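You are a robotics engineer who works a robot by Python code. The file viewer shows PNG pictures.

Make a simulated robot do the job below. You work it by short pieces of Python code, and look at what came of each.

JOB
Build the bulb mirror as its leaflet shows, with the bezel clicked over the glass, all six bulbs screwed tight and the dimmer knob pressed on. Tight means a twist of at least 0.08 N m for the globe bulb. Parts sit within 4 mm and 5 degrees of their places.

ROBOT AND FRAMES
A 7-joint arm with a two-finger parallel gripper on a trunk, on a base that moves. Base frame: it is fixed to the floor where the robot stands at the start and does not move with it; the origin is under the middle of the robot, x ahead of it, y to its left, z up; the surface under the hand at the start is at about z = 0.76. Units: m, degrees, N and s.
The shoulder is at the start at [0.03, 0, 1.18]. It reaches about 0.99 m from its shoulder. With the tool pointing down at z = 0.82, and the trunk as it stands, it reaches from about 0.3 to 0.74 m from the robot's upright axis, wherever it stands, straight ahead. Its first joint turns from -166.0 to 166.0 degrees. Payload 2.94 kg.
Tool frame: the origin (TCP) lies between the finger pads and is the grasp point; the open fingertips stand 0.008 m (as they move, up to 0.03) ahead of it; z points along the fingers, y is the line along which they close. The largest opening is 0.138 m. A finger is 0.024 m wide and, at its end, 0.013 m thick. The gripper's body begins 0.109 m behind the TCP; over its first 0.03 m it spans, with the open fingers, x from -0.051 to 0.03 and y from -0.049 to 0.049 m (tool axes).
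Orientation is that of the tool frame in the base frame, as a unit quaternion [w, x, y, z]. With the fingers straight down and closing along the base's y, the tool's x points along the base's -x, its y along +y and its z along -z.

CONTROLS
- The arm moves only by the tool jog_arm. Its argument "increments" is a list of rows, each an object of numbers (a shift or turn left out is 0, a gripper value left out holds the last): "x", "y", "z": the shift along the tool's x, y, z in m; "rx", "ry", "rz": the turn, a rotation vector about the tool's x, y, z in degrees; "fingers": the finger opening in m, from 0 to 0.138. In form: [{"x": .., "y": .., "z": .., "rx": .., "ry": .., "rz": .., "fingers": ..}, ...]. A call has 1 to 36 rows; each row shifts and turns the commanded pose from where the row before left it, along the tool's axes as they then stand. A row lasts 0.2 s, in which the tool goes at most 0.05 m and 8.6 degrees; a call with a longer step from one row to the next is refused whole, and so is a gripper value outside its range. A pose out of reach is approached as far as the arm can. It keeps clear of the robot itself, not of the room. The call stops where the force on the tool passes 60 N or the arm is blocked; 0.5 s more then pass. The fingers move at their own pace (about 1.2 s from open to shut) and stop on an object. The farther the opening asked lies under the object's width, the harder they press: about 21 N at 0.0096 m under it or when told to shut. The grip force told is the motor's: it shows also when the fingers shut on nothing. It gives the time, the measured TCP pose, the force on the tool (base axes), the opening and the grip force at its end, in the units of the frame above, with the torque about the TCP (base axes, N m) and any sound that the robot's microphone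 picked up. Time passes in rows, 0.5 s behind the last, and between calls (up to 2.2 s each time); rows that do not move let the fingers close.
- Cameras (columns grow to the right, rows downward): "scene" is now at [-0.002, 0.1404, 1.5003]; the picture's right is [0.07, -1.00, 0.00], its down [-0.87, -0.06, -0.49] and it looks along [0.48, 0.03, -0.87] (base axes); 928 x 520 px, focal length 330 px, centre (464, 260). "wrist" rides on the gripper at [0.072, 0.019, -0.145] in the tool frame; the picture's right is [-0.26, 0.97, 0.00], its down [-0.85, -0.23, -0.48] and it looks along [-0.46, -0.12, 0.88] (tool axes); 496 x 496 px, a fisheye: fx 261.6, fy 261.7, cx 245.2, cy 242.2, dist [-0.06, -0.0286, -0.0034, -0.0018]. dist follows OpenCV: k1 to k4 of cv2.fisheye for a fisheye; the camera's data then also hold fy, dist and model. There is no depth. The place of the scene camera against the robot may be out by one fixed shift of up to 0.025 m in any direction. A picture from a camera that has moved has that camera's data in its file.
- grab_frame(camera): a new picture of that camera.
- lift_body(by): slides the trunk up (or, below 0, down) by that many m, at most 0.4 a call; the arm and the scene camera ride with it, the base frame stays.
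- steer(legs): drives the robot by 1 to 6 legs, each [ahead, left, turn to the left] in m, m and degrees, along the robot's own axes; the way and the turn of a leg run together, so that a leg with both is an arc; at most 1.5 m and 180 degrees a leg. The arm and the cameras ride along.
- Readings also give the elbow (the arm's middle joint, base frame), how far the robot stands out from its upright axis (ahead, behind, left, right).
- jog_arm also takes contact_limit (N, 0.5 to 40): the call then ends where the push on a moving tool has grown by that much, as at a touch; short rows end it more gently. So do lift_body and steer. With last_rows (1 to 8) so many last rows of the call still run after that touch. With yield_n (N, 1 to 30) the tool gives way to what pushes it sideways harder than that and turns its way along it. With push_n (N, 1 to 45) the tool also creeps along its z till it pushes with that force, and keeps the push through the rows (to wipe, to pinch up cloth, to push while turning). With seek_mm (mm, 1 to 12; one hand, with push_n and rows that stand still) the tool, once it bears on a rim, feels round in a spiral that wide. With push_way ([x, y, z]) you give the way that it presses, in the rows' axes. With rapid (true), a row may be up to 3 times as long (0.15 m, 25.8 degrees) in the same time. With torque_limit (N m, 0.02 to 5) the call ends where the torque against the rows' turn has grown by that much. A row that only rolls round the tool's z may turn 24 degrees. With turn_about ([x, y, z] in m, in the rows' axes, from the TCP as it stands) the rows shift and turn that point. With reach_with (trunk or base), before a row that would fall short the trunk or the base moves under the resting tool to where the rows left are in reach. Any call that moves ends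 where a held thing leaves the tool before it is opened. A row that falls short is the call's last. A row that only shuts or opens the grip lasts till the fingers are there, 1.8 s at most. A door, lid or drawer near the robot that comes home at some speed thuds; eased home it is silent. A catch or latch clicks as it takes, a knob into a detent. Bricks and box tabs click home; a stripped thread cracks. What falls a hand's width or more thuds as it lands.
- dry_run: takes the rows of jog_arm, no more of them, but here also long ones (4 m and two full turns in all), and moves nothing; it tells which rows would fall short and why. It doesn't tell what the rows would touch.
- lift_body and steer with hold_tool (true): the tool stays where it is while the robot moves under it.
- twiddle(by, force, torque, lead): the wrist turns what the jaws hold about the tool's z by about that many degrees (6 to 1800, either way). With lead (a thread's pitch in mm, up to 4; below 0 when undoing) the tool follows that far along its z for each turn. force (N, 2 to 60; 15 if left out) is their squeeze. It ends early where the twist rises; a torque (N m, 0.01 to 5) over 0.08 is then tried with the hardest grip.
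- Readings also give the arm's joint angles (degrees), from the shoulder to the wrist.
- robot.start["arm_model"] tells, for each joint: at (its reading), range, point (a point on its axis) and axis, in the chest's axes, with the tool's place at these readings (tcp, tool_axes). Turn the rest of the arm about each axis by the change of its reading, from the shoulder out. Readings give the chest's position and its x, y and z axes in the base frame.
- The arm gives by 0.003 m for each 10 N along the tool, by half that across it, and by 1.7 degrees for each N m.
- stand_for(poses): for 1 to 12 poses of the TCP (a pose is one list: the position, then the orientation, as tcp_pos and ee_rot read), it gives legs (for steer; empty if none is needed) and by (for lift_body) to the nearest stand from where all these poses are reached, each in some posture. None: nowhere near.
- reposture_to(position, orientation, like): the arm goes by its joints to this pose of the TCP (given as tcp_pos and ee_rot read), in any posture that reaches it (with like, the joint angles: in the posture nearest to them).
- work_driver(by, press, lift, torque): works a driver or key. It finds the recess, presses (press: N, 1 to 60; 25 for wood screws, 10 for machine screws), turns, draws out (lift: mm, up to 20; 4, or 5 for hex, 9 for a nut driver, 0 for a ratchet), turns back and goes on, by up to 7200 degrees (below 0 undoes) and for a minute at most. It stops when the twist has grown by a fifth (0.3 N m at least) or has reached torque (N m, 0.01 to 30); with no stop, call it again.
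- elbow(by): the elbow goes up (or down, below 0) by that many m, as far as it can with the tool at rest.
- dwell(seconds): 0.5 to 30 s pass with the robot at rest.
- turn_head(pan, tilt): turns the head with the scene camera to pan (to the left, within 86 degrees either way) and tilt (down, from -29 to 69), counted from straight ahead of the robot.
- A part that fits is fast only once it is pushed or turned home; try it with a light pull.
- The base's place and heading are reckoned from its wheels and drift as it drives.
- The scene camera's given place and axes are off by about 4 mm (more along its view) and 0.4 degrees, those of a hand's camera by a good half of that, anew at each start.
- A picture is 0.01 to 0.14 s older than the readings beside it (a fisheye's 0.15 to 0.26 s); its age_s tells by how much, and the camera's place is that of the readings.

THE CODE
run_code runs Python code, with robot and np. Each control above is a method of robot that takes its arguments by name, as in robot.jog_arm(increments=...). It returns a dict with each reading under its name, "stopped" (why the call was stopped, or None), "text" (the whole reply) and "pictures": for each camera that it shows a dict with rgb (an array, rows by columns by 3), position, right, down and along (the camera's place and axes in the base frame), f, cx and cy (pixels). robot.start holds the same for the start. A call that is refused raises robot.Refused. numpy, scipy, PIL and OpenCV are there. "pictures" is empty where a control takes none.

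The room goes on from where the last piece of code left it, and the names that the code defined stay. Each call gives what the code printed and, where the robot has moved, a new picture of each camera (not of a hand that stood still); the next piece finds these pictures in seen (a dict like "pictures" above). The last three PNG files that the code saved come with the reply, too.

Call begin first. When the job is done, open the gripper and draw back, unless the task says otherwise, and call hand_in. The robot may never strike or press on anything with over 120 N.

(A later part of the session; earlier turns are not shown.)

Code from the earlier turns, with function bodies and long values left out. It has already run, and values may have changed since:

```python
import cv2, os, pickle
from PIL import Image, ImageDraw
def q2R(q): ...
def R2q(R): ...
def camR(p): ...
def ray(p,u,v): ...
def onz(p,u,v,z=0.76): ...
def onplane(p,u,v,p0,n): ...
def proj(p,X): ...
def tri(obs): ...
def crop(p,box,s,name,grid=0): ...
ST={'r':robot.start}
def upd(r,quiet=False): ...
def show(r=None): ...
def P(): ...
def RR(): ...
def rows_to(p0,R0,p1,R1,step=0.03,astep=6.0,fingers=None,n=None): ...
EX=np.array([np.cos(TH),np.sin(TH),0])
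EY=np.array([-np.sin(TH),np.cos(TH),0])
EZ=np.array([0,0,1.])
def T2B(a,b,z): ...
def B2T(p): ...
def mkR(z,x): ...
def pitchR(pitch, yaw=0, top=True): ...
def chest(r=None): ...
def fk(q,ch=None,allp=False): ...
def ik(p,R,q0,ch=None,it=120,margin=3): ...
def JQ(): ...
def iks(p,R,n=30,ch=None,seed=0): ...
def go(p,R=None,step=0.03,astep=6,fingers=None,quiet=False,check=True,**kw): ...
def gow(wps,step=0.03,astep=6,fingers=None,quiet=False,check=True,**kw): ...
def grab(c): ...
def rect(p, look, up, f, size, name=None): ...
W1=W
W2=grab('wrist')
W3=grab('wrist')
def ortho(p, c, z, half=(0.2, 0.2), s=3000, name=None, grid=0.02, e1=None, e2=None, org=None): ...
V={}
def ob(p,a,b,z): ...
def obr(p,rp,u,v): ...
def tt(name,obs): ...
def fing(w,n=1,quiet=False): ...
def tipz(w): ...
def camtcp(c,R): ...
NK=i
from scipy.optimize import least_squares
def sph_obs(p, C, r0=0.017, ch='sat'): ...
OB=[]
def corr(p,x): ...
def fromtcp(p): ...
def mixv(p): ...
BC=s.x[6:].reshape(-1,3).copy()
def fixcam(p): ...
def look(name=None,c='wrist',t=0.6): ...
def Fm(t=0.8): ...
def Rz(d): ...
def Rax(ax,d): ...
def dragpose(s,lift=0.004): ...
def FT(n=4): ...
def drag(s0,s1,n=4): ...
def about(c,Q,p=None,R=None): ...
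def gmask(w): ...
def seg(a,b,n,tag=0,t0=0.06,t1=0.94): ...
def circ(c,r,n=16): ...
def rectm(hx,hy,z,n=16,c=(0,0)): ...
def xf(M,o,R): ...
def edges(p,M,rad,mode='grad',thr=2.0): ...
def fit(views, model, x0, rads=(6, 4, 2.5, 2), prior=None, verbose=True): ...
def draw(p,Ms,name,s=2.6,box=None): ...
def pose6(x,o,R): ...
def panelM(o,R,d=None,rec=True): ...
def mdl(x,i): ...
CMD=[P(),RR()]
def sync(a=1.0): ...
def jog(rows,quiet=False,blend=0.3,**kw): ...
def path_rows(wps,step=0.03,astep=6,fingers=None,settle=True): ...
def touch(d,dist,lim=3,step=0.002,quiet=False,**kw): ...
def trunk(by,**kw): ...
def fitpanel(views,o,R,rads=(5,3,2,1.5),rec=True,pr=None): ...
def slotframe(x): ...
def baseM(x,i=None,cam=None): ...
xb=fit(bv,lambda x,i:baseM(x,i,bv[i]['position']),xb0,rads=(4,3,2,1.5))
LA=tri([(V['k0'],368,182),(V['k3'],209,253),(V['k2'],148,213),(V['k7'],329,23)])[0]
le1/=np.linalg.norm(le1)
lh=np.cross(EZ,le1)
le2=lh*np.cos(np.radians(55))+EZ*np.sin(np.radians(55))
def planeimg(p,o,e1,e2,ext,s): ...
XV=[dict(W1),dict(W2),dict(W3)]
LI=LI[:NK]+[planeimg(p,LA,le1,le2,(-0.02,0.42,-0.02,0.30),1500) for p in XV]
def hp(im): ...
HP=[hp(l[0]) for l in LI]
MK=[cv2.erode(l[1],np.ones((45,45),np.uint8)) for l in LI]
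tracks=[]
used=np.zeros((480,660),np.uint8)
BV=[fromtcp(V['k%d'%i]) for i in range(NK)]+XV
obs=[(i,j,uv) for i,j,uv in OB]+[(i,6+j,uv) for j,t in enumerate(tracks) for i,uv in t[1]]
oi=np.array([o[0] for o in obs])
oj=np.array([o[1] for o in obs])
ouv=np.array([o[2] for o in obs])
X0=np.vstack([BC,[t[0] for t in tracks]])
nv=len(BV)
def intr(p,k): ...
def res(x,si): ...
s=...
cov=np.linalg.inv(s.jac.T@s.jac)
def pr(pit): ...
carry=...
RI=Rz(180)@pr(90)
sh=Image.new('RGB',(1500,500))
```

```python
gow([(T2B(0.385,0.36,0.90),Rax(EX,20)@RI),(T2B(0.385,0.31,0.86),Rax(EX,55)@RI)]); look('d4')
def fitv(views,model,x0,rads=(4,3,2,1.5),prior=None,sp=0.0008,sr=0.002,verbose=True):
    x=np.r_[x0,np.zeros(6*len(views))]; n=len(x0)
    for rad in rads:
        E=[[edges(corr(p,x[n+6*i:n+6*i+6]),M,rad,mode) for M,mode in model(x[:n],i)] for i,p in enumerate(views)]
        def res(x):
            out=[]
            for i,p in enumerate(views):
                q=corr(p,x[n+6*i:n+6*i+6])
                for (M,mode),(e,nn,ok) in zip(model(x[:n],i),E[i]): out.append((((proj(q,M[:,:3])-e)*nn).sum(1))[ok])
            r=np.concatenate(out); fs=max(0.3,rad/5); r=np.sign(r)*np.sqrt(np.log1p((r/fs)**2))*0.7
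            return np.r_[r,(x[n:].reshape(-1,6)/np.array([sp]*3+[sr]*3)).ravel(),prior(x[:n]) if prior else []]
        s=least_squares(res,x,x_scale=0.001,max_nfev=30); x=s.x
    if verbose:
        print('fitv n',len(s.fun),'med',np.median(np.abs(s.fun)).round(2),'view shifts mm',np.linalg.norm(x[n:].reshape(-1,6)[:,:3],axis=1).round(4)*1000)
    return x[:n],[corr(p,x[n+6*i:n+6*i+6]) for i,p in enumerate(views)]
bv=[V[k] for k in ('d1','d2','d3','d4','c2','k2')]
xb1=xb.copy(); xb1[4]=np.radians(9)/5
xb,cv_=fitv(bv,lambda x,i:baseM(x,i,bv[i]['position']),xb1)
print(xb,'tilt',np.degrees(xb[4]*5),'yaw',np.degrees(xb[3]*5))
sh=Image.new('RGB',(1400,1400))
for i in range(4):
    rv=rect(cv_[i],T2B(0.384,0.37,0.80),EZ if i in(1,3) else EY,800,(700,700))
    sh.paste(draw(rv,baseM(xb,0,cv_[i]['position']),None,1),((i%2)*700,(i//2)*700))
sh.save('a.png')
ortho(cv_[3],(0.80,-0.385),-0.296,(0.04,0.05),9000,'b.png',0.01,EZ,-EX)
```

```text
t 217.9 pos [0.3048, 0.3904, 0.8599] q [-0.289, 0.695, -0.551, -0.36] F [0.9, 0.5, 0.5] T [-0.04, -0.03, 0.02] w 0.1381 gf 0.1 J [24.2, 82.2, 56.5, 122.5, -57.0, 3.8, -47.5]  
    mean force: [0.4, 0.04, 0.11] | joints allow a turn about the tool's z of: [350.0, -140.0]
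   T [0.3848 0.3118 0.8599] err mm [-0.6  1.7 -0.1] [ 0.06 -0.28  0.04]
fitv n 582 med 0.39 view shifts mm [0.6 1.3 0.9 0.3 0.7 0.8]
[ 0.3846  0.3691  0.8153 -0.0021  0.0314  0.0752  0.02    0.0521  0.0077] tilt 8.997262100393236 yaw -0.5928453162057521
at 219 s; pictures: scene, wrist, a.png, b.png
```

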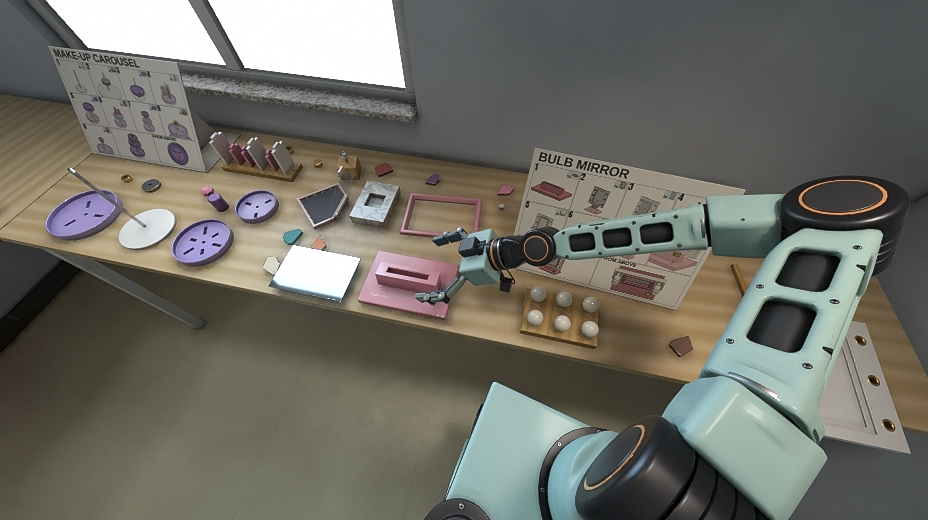

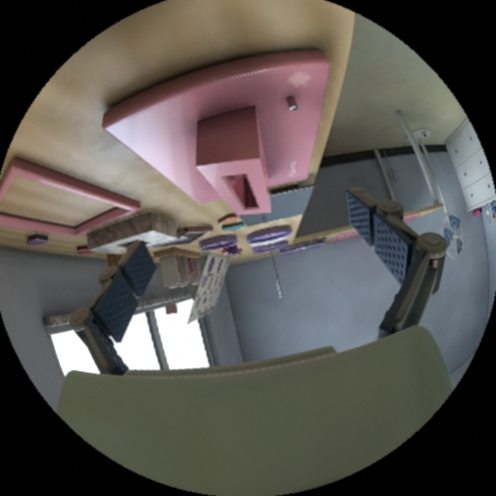

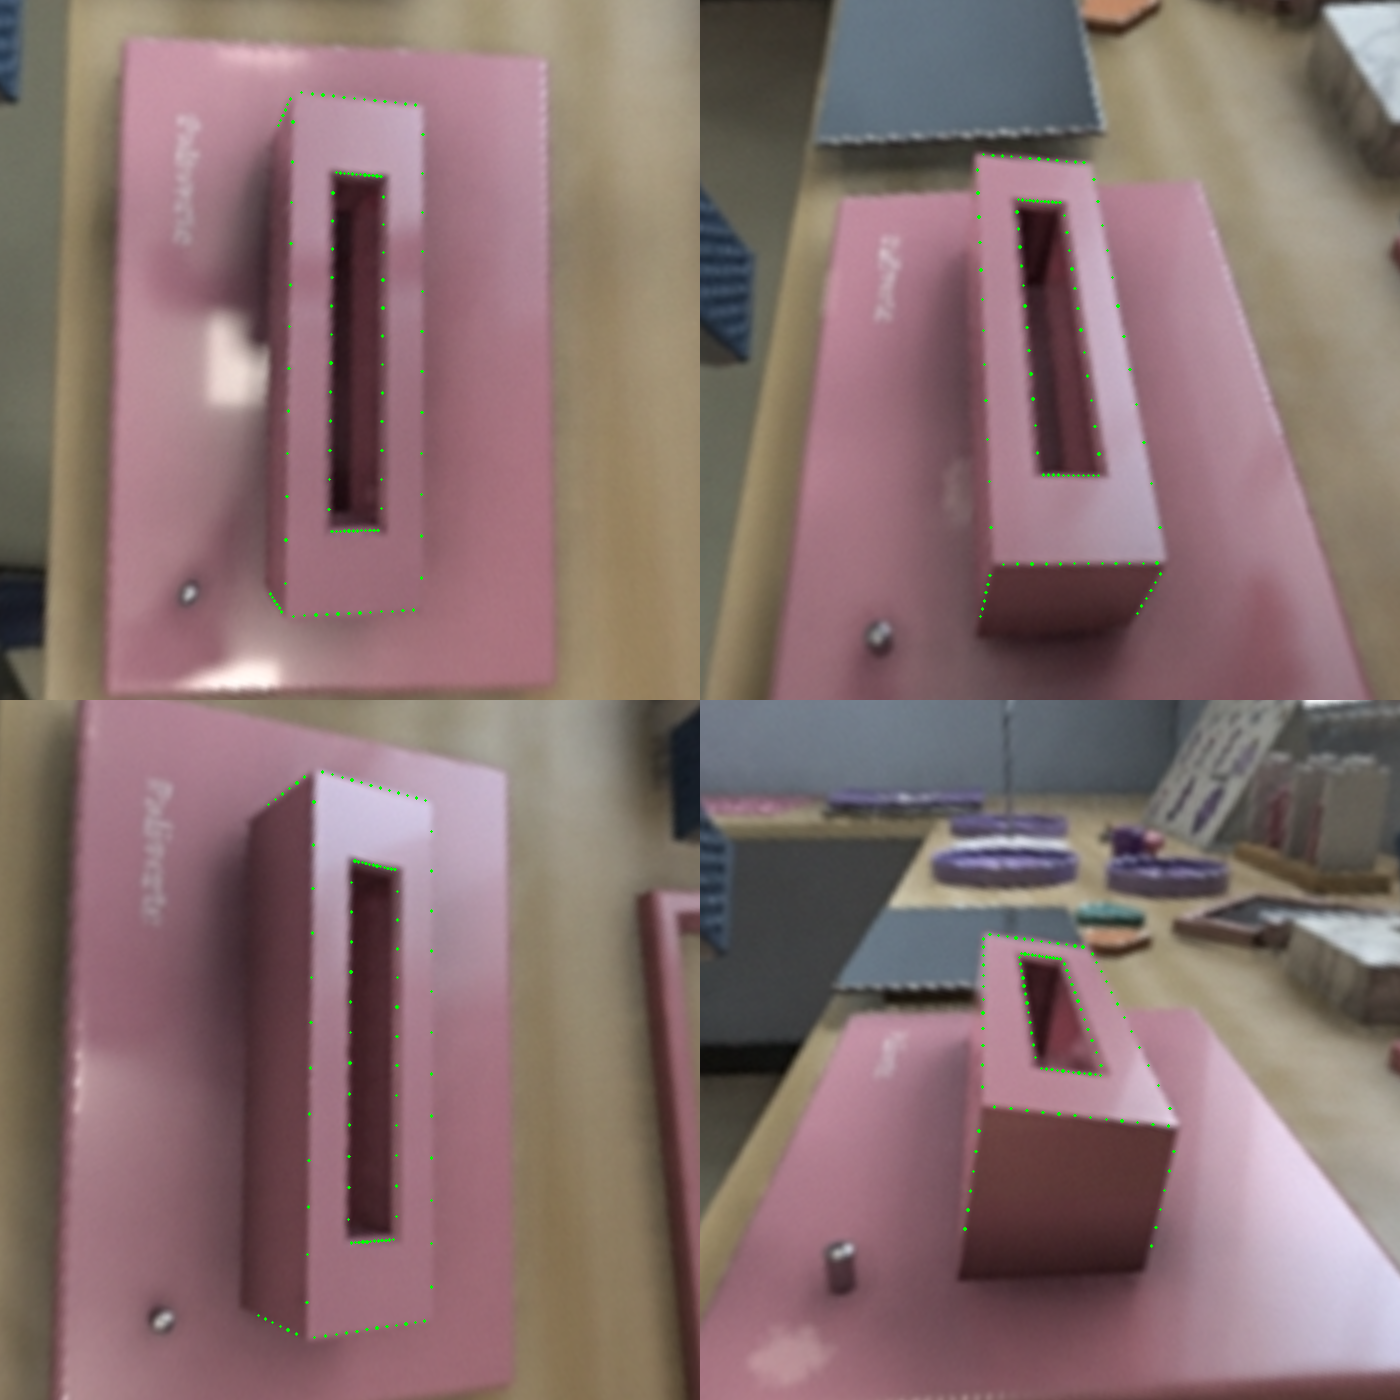

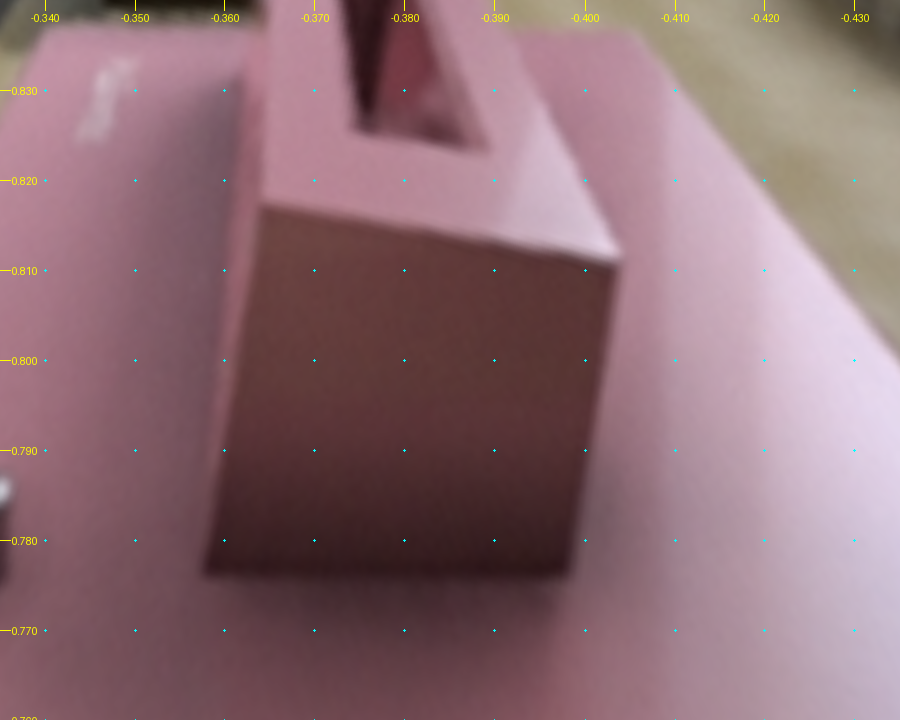

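```python
oS,RS=slotframe(xb)
gow([(T2B(0.42,0.33,0.92),Rax(EX,20)@RI),(T2B(0.57,0.40,0.87),Rax(EY,-8)@RI)]); p=look('z1')
ortho(p,(0.575,0.37),0.768,(0.11,0.14),4500,'a.png')
go(T2B(0.555,0.33,0.82),Rax(EX,35)@Rax(EY,-8)@RI); p=look('z2')
rz2=rect(p,T2B(0.57,0.29,0.765),EZ,800,(1300,900),'b.png')
go(T2B(0.60,0.38,0.84),pitchR(65,10,False)); p=look('z3')
rz3=rect(p,T2B(0.55,0.37,0.765),EZ,800,(1300,900),'c.png')
```

```text
t 221.4 pos [0.4665, 0.5172, 0.8706] q [-0.052, 0.78, -0.622, 0.043] F [-0.2, 0.5, 0.3] T [0.0, -0.02, -0.02] w 0.1381 gf 0.1 J [-34.9, 69.0, 36.2, 60.0, -46.6, 57.9, -28.6]  
    mean force: [0.49, 0.62, -0.38] | joints allow a turn about the tool's z of: [240.0, -150.0]
   T [0.5709 0.399  0.8706] err mm [ 1.1 -0.8  0.6] [-0.19  0.23 -0.15]
t 223.9 pos [0.4661, 0.446, 0.8187] q [-0.238, 0.732, -0.608, -0.194] F [-0.5, 0.0, -0.9] T [0.04, 0.0, -0.01] w 0.1381 gf 0.1 J [0.5, 73.9, 49.1, 92.8, -49.2, 15.8, -40.5]  
    mean force: [-0.28, -0.18, 0.01] | joints allow a turn about the tool's z of: [310.0, -150.0]
   T [0.5545 0.3297 0.8187] err mm [-0.4 -0.4 -1.3] [-0.02  0.08  0.13]
t 227.7 pos [0.4994, 0.5049, 0.8406] q [0.213, -0.194, 0.956, 0.044] F [-0.6, 0.3, 0.1] T [-0.01, -0.01, 0.0] w 0.1381 gf 0.1 J [-61.6, 61.6, -15.7, 78.1, 0.7, 20.0, 33.0]  
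    mean force: [-0.13, -0.03, -0.24] | joints allow a turn about the tool's z of: [180.0, -250.0]
   T [0.6002 0.3796 0.8406] err mm [ 0.3 -0.3  0.6] [ 0.13 -0.09 -0.04]
at 228 s; pictures: scene, wrist, a.png, b.png, c.png
```

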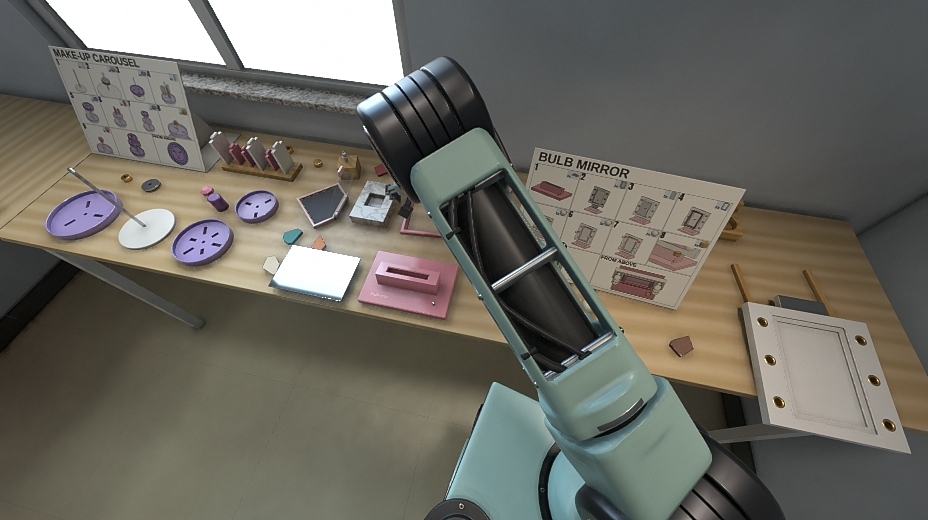

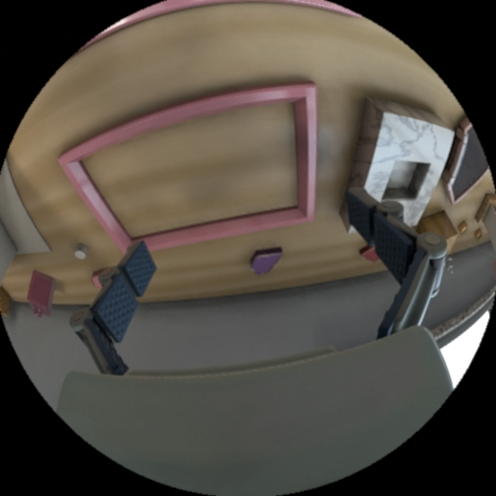

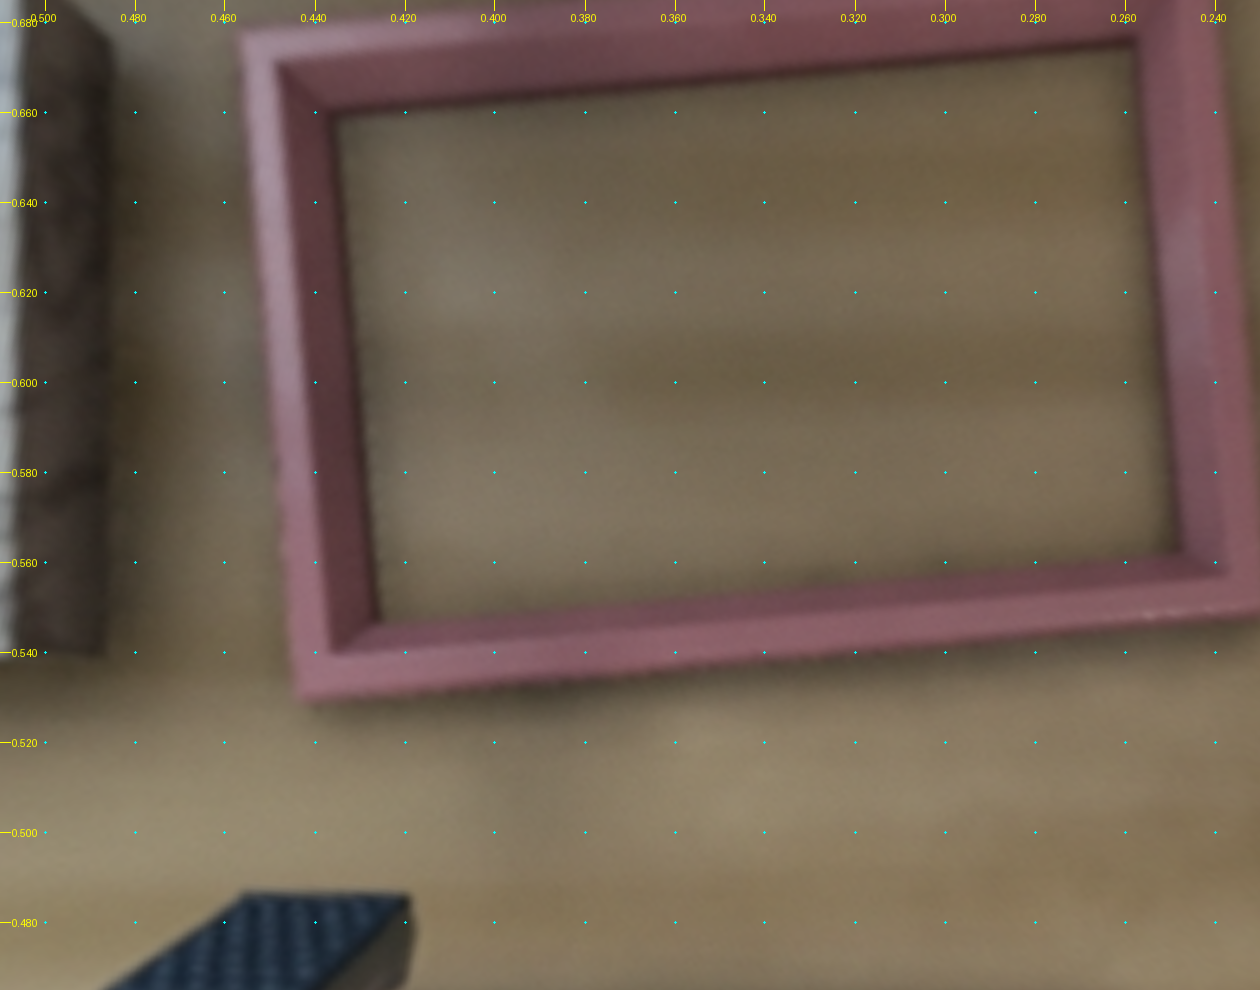

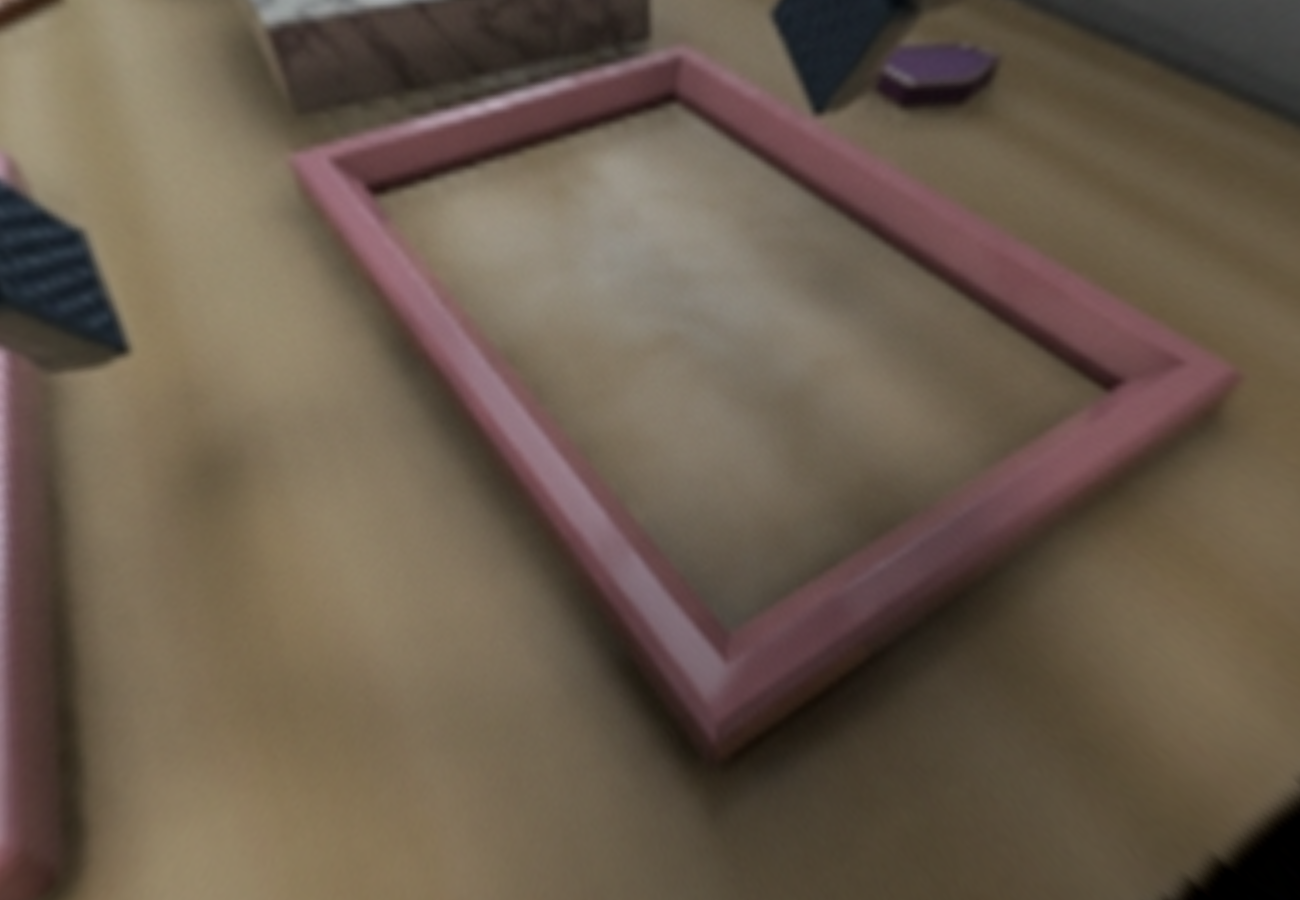

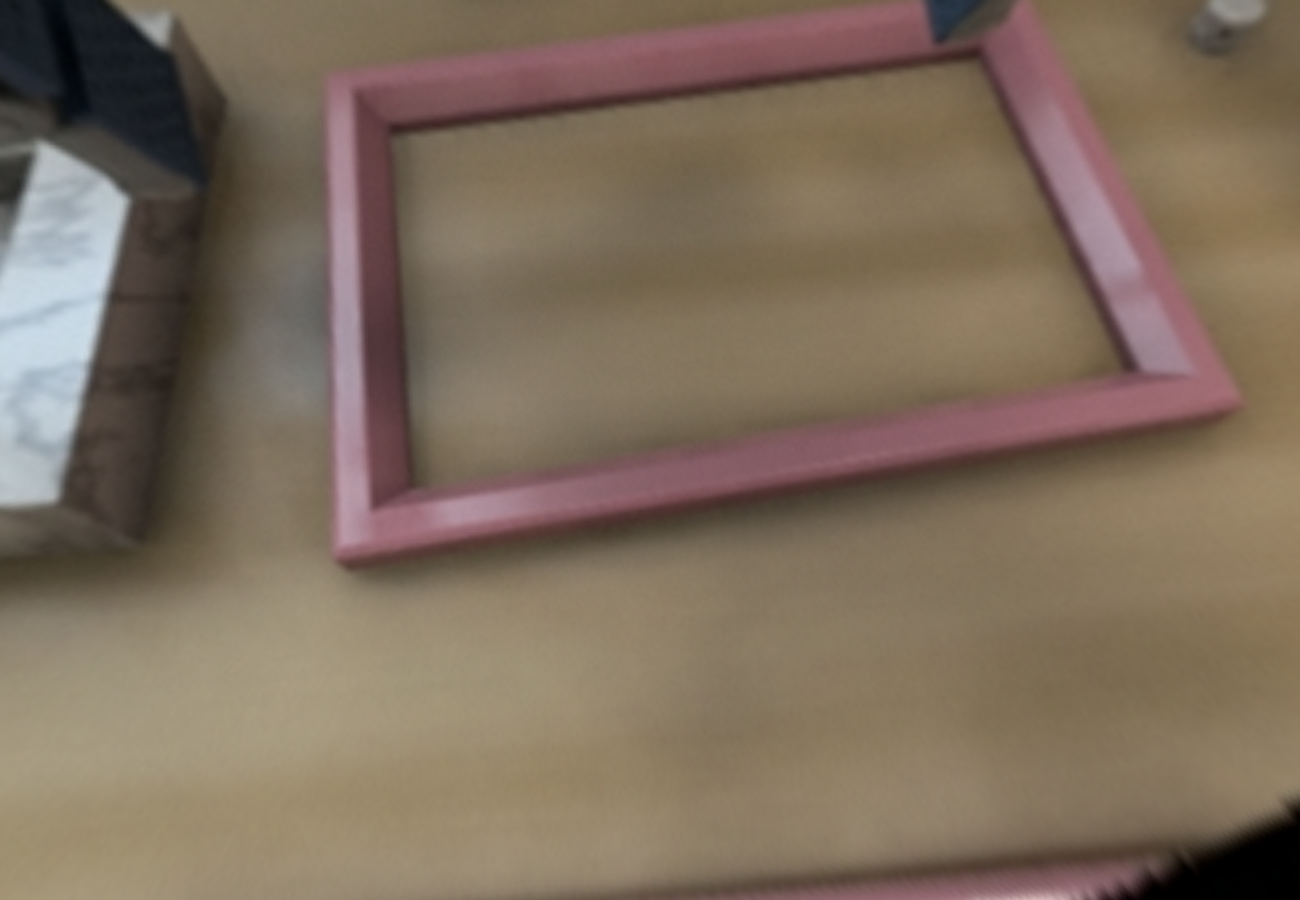

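```python
zv=[V['z1'],V['z2'],V['z3']]
def bezframe(x):
    R=Rz(np.degrees(x[2]*5))@np.stack([-EX,-EY,EZ],1)   # Y (top) towards -b
    return T2B(x[0],x[1],0.7605),R
def bezM(x,i):
    o,R=bezframe(x); ox,oy,oz,ix,iy,iz,rx,rz=x[3:11]
    cam=(zv[i]['position']-bezframe(xz0)[0])@bezframe(xz0)[1]
    M=[]
    for s in (-1,1):
        if cam[0]*s<0.05: M.append(seg((s*ox,-oy,oz),(s*ox,oy,oz),16)); M.append(seg((s*ix,-iy,0),(s*ix,iy,0),16))
        if cam[1]*s<0.08: M.append(seg((-ox,s*oy,oz),(ox,s*oy,oz),12)); M.append(seg((-ix,s*iy,0),(ix,s*iy,0),12))
    return [(xf(np.vstack(M),o,R),'grad')]
xz0=np.array([0.610,0.341,np.radians(4.5)/5,0.0745,0.107,0.009,0.058,0.090,0.002,0.066,0.011])
xz,zc=fitv(zv,bezM,xz0,prior=lambda x:(x[8:]-xz0[8:])/0.001)
print(xz,np.degrees(xz[2]*5))
oZ,RZ=bezframe(xz)
for nm,u1,u2,u3 in (('ridge BL',(0.6710,0.4487),(682,57),(353,92)),('ridge FL',(0.5395,0.4362),(328,160),(370,510)),('ridge FR',(0.5575,0.237),(727,662),(1195,375)),('outer FL',(0.5295,0.4445),(292,160),(335,558)),('outer BL',(0.678,0.4563),(683,45),(327,77))):
    X,e=tri([ob(V['z1'],*u1,0.768),obr(V['z2'],rz2,*u2),obr(V['z3'],rz3,*u3)]); print(nm,(X-oZ)@RZ,e)
draw(rect(zc[1],T2B(0.57,0.29,0.765),EZ,800,(1300,900)),bezM(xz,1),'a.png',1)
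```

```text
fitv n 229 med 0.2 view shifts mm [0.7 0.8 0.4]
[0.6357 0.3437 0.018  0.0483 0.1057 0.0127 0.0339 0.0914 0.002  0.066  0.011 ] 5.159871858038668
ridge BL [-0.043  -0.1     0.0094] [[0.1, -0.5], [-0.1, 0.0], [0.5, 0.2]]
ridge FL [ 0.0881 -0.0997  0.0094] [[0.5, -0.3], [-0.3, -0.0], [0.4, 0.4]]
ridge FR [0.0888 0.0983 0.0112] [[0.9, -0.7], [-0.3, -0.0], [0.9, 0.5]]
outer FL [ 0.0971 -0.1089  0.0078] [[0.3, -0.8], [0.1, -0.1], [1.2, 0.8]]
outer BL [-0.0493 -0.1069  0.0102] [[0.8, -0.3], [-0.7, 0.2], [0.3, 0.1]]
at 228 s; pictures: a.png
```

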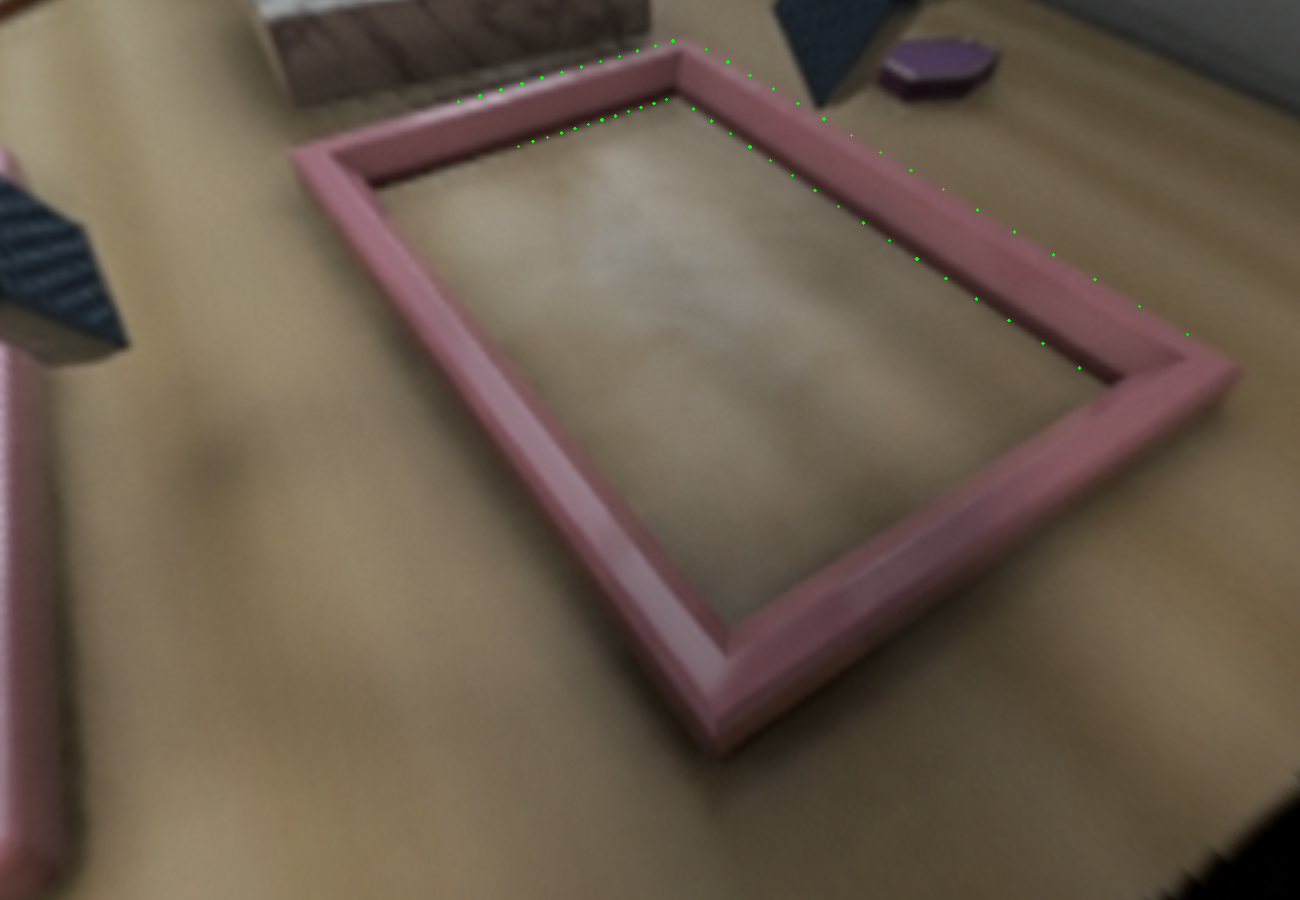

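```python
def bezM(x,i):
    o,R=bezframe(x); ox,oy,oz,ix,iy,iz=x[3:9]
    return [(xf(np.vstack([rectm(ox,oy,oz,16),rectm(ix,iy,iz,16)]),o,R),'chroma')]
xz0=np.array([0.6125,0.342,np.radians(4.6)/5,0.0745,0.107,0.007,0.058,0.0905,0.002])
xz,zc=fitv(zv,bezM,xz0,rads=(3,2,1.5),prior=lambda x:(x[3:]-xz0[3:])/0.002); print(xz,np.degrees(xz[2]*5))
oZ,RZ=bezframe(xz)
bar=oZ+RZ[:,1]*(xz[4]+xz[7])/2
Rb=mkR(-EZ,RZ[:,0])
fing(0.0,1,True)
go(bar+EZ*0.06,Rb,quiet=True); go(bar+EZ*(tipz(0)+0.017),Rb)
touch(-EZ,0.014,2.0,0.001); print('ridge',P()[2]-tipz(0))
go(bar+EZ*0.05,Rb,quiet=True); fing(0.04,1,True)
go(bar+EZ*(tipz(0.04)+0.014),Rb); touch(-EZ,0.02,2.0,0.001); zt=P()[2]; print('table',zt-tipz(0.04))
p=look('z4'); draw(p,bezM(xz,0),'a.png')
```

```text
fitv n 376 med 0.32 view shifts mm [0.4 0.8 0.9]
[0.6123 0.3423 0.018  0.0753 0.1083 0.0097 0.0578 0.0917 0.0004] 5.142509234495901
t 232.4 pos [0.5502, 0.3756, 0.8024] q [0.0, -0.157, 0.988, 0.001] F [-0.3, -0.3, -0.1] T [-0.01, -0.03, -0.01] w 0.0 gf 16.7 J [-37.4, 69.9, -3.2, 59.5, 4.0, 50.7, 15.6]  
    mean force: [0.49, 0.13, -0.49] | joints allow a turn about the tool's z of: [180.0, -210.0]
   T [0.6206 0.2422 0.8024] err mm [-0.5 -0.6 -0.7] [ 0.11  0.02 -0.08]
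touch stopped in row 6: the force on the tool changed by as much a T [0.6208 0.2424 0.7992] F [-0.0413 -0.401  -0.05  ] w 0.0 
ridge 0.7735785113467826
t 237.2 pos [0.5518, 0.3763, 0.8037] q [0.002, -0.158, 0.987, -0.003] F [0.6, 0.5, -0.2] T [0.0, 0.0, -0.02] w 0.0401 gf 0.1 J [-37.7, 69.9, -3.5, 59.2, 3.7, 51.1, 16.1]  
    mean force: [-0.51, 0.21, -0.05] | joints allow a turn about the tool's z of: [180.0, -210.0]
   T [0.6223 0.2425 0.8037] err mm [ 1.1  0.1 -0.7] [-0.3  -0.28  0.05]
touch stopped in row 17: the force on the tool changed by as much  T [0.6223 0.2434 0.7896] F [ 0.1903 -0.3313  0.21  ] w 0.0401 
table 0.759652105958591
at 242 s; pictures: scene, wrist, a.png
```

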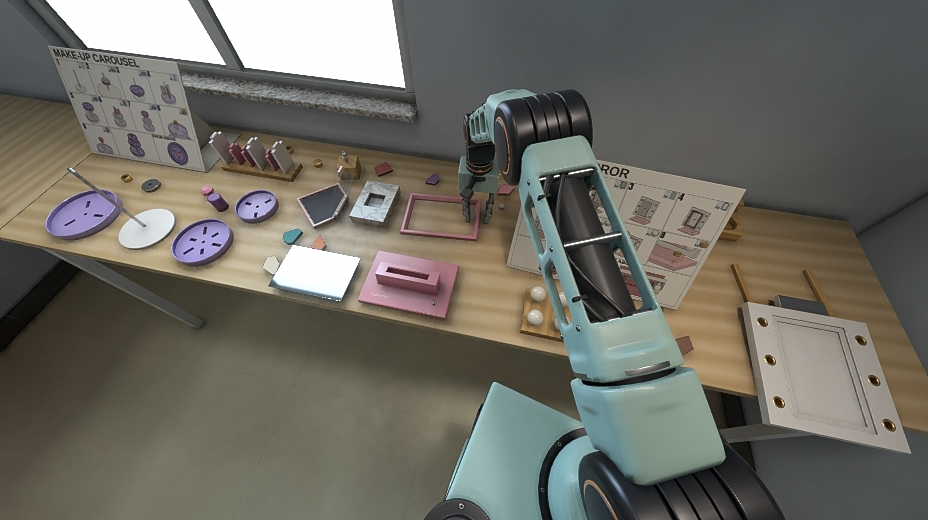

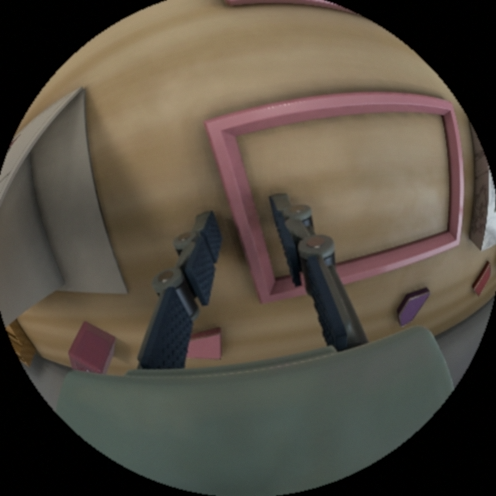

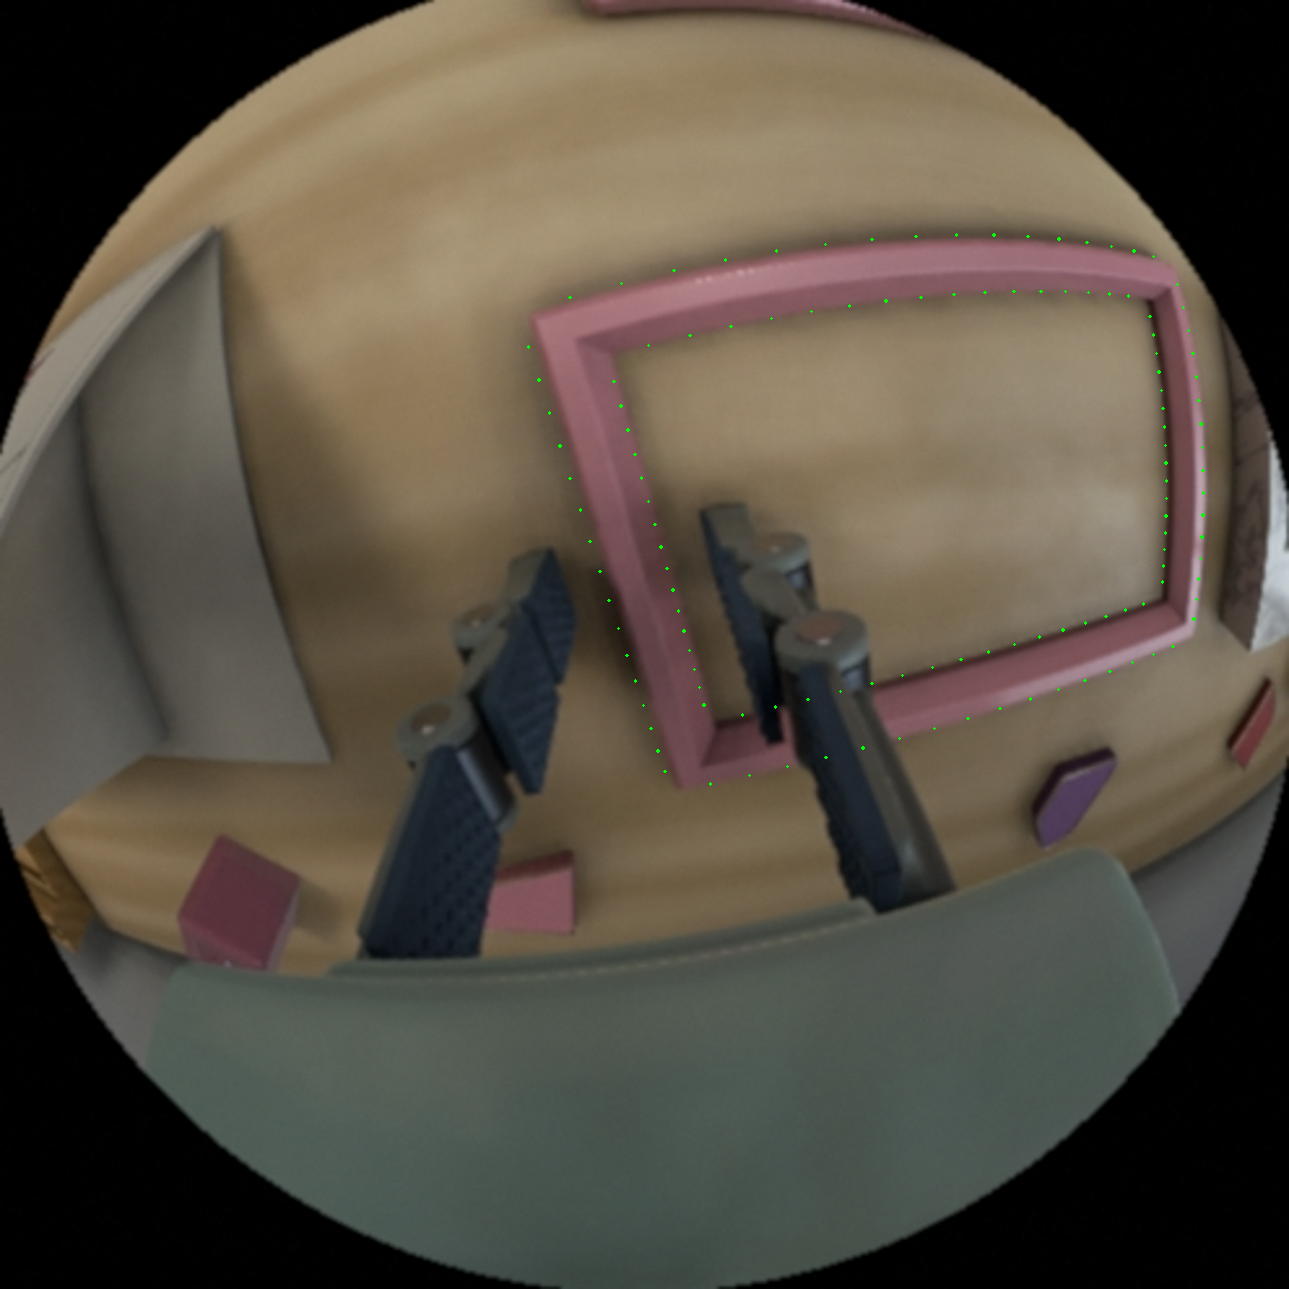

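```python
zt=CMD[0][2]
jog([dict(fingers=0.028),dict(fingers=0.022),dict(fingers=0.018),dict(fingers=0.012),dict(),dict()]); print(B2T(Fm()))
fing(0.026,1,True); go(np.r_[CMD[0][:2],zt+0.0045],None,step=0.002,quiet=True)
jog([dict(fingers=0.020),dict(fingers=0.014),dict(fingers=0.010),dict(),dict()]); print(B2T(Fm()))
p=look('z5'); crop(p,(170,100,330,320),6,'a.png')
fing(0.0,2); print(B2T(Fm()))
p=look('z6'); crop(p,(170,100,330,320),6,'b.png')
```

```text
t 244.2 pos [0.5514, 0.3773, 0.7896] q [0.0, -0.158, 0.988, -0.001] F [-0.7, -0.1, -1.3] T [0.03, -0.03, 0.01] w 0.0161 gf 7.1 J [-37.5, 71.5, -3.2, 58.3, 3.9, 50.2, 15.9]  
    mean force: [0.2, -0.19, 0.0] | joints allow a turn about the tool's z of: [180.0, -210.0]
[-0.0607  0.0038  0.37  ]
t 248.5 pos [0.5506, 0.3759, 0.7943] q [0.0, -0.158, 0.987, 0.0] F [0.0, -0.1, -0.8] T [0.06, -0.02, -0.04] w 0.0142 gf 7.4 J [-37.5, 70.9, -3.1, 59.0, 3.9, 50.2, 15.8]  
    mean force: [0.12, 0.02, 0.07] | joints allow a turn about the tool's z of: [180.0, -210.0]
[-0.015  0.024  0.25 ]
t 250.9 pos [0.5506, 0.3759, 0.7944] q [0.001, -0.159, 0.987, 0.003] F [0.5, -0.8, 0.8] T [0.06, -0.02, -0.01] w 0.0135 gf 20.8 J [-37.4, 70.8, -3.1, 59.1, 3.9, 50.1, 15.7]  
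    mean force: [0.13, -0.27, 0.2] | joints allow a turn about the tool's z of: [180.0, -210.0]
[ 0.0135 -0.075   0.17  ]
at 252 s; pictures: scene, wrist, a.png, b.png
```

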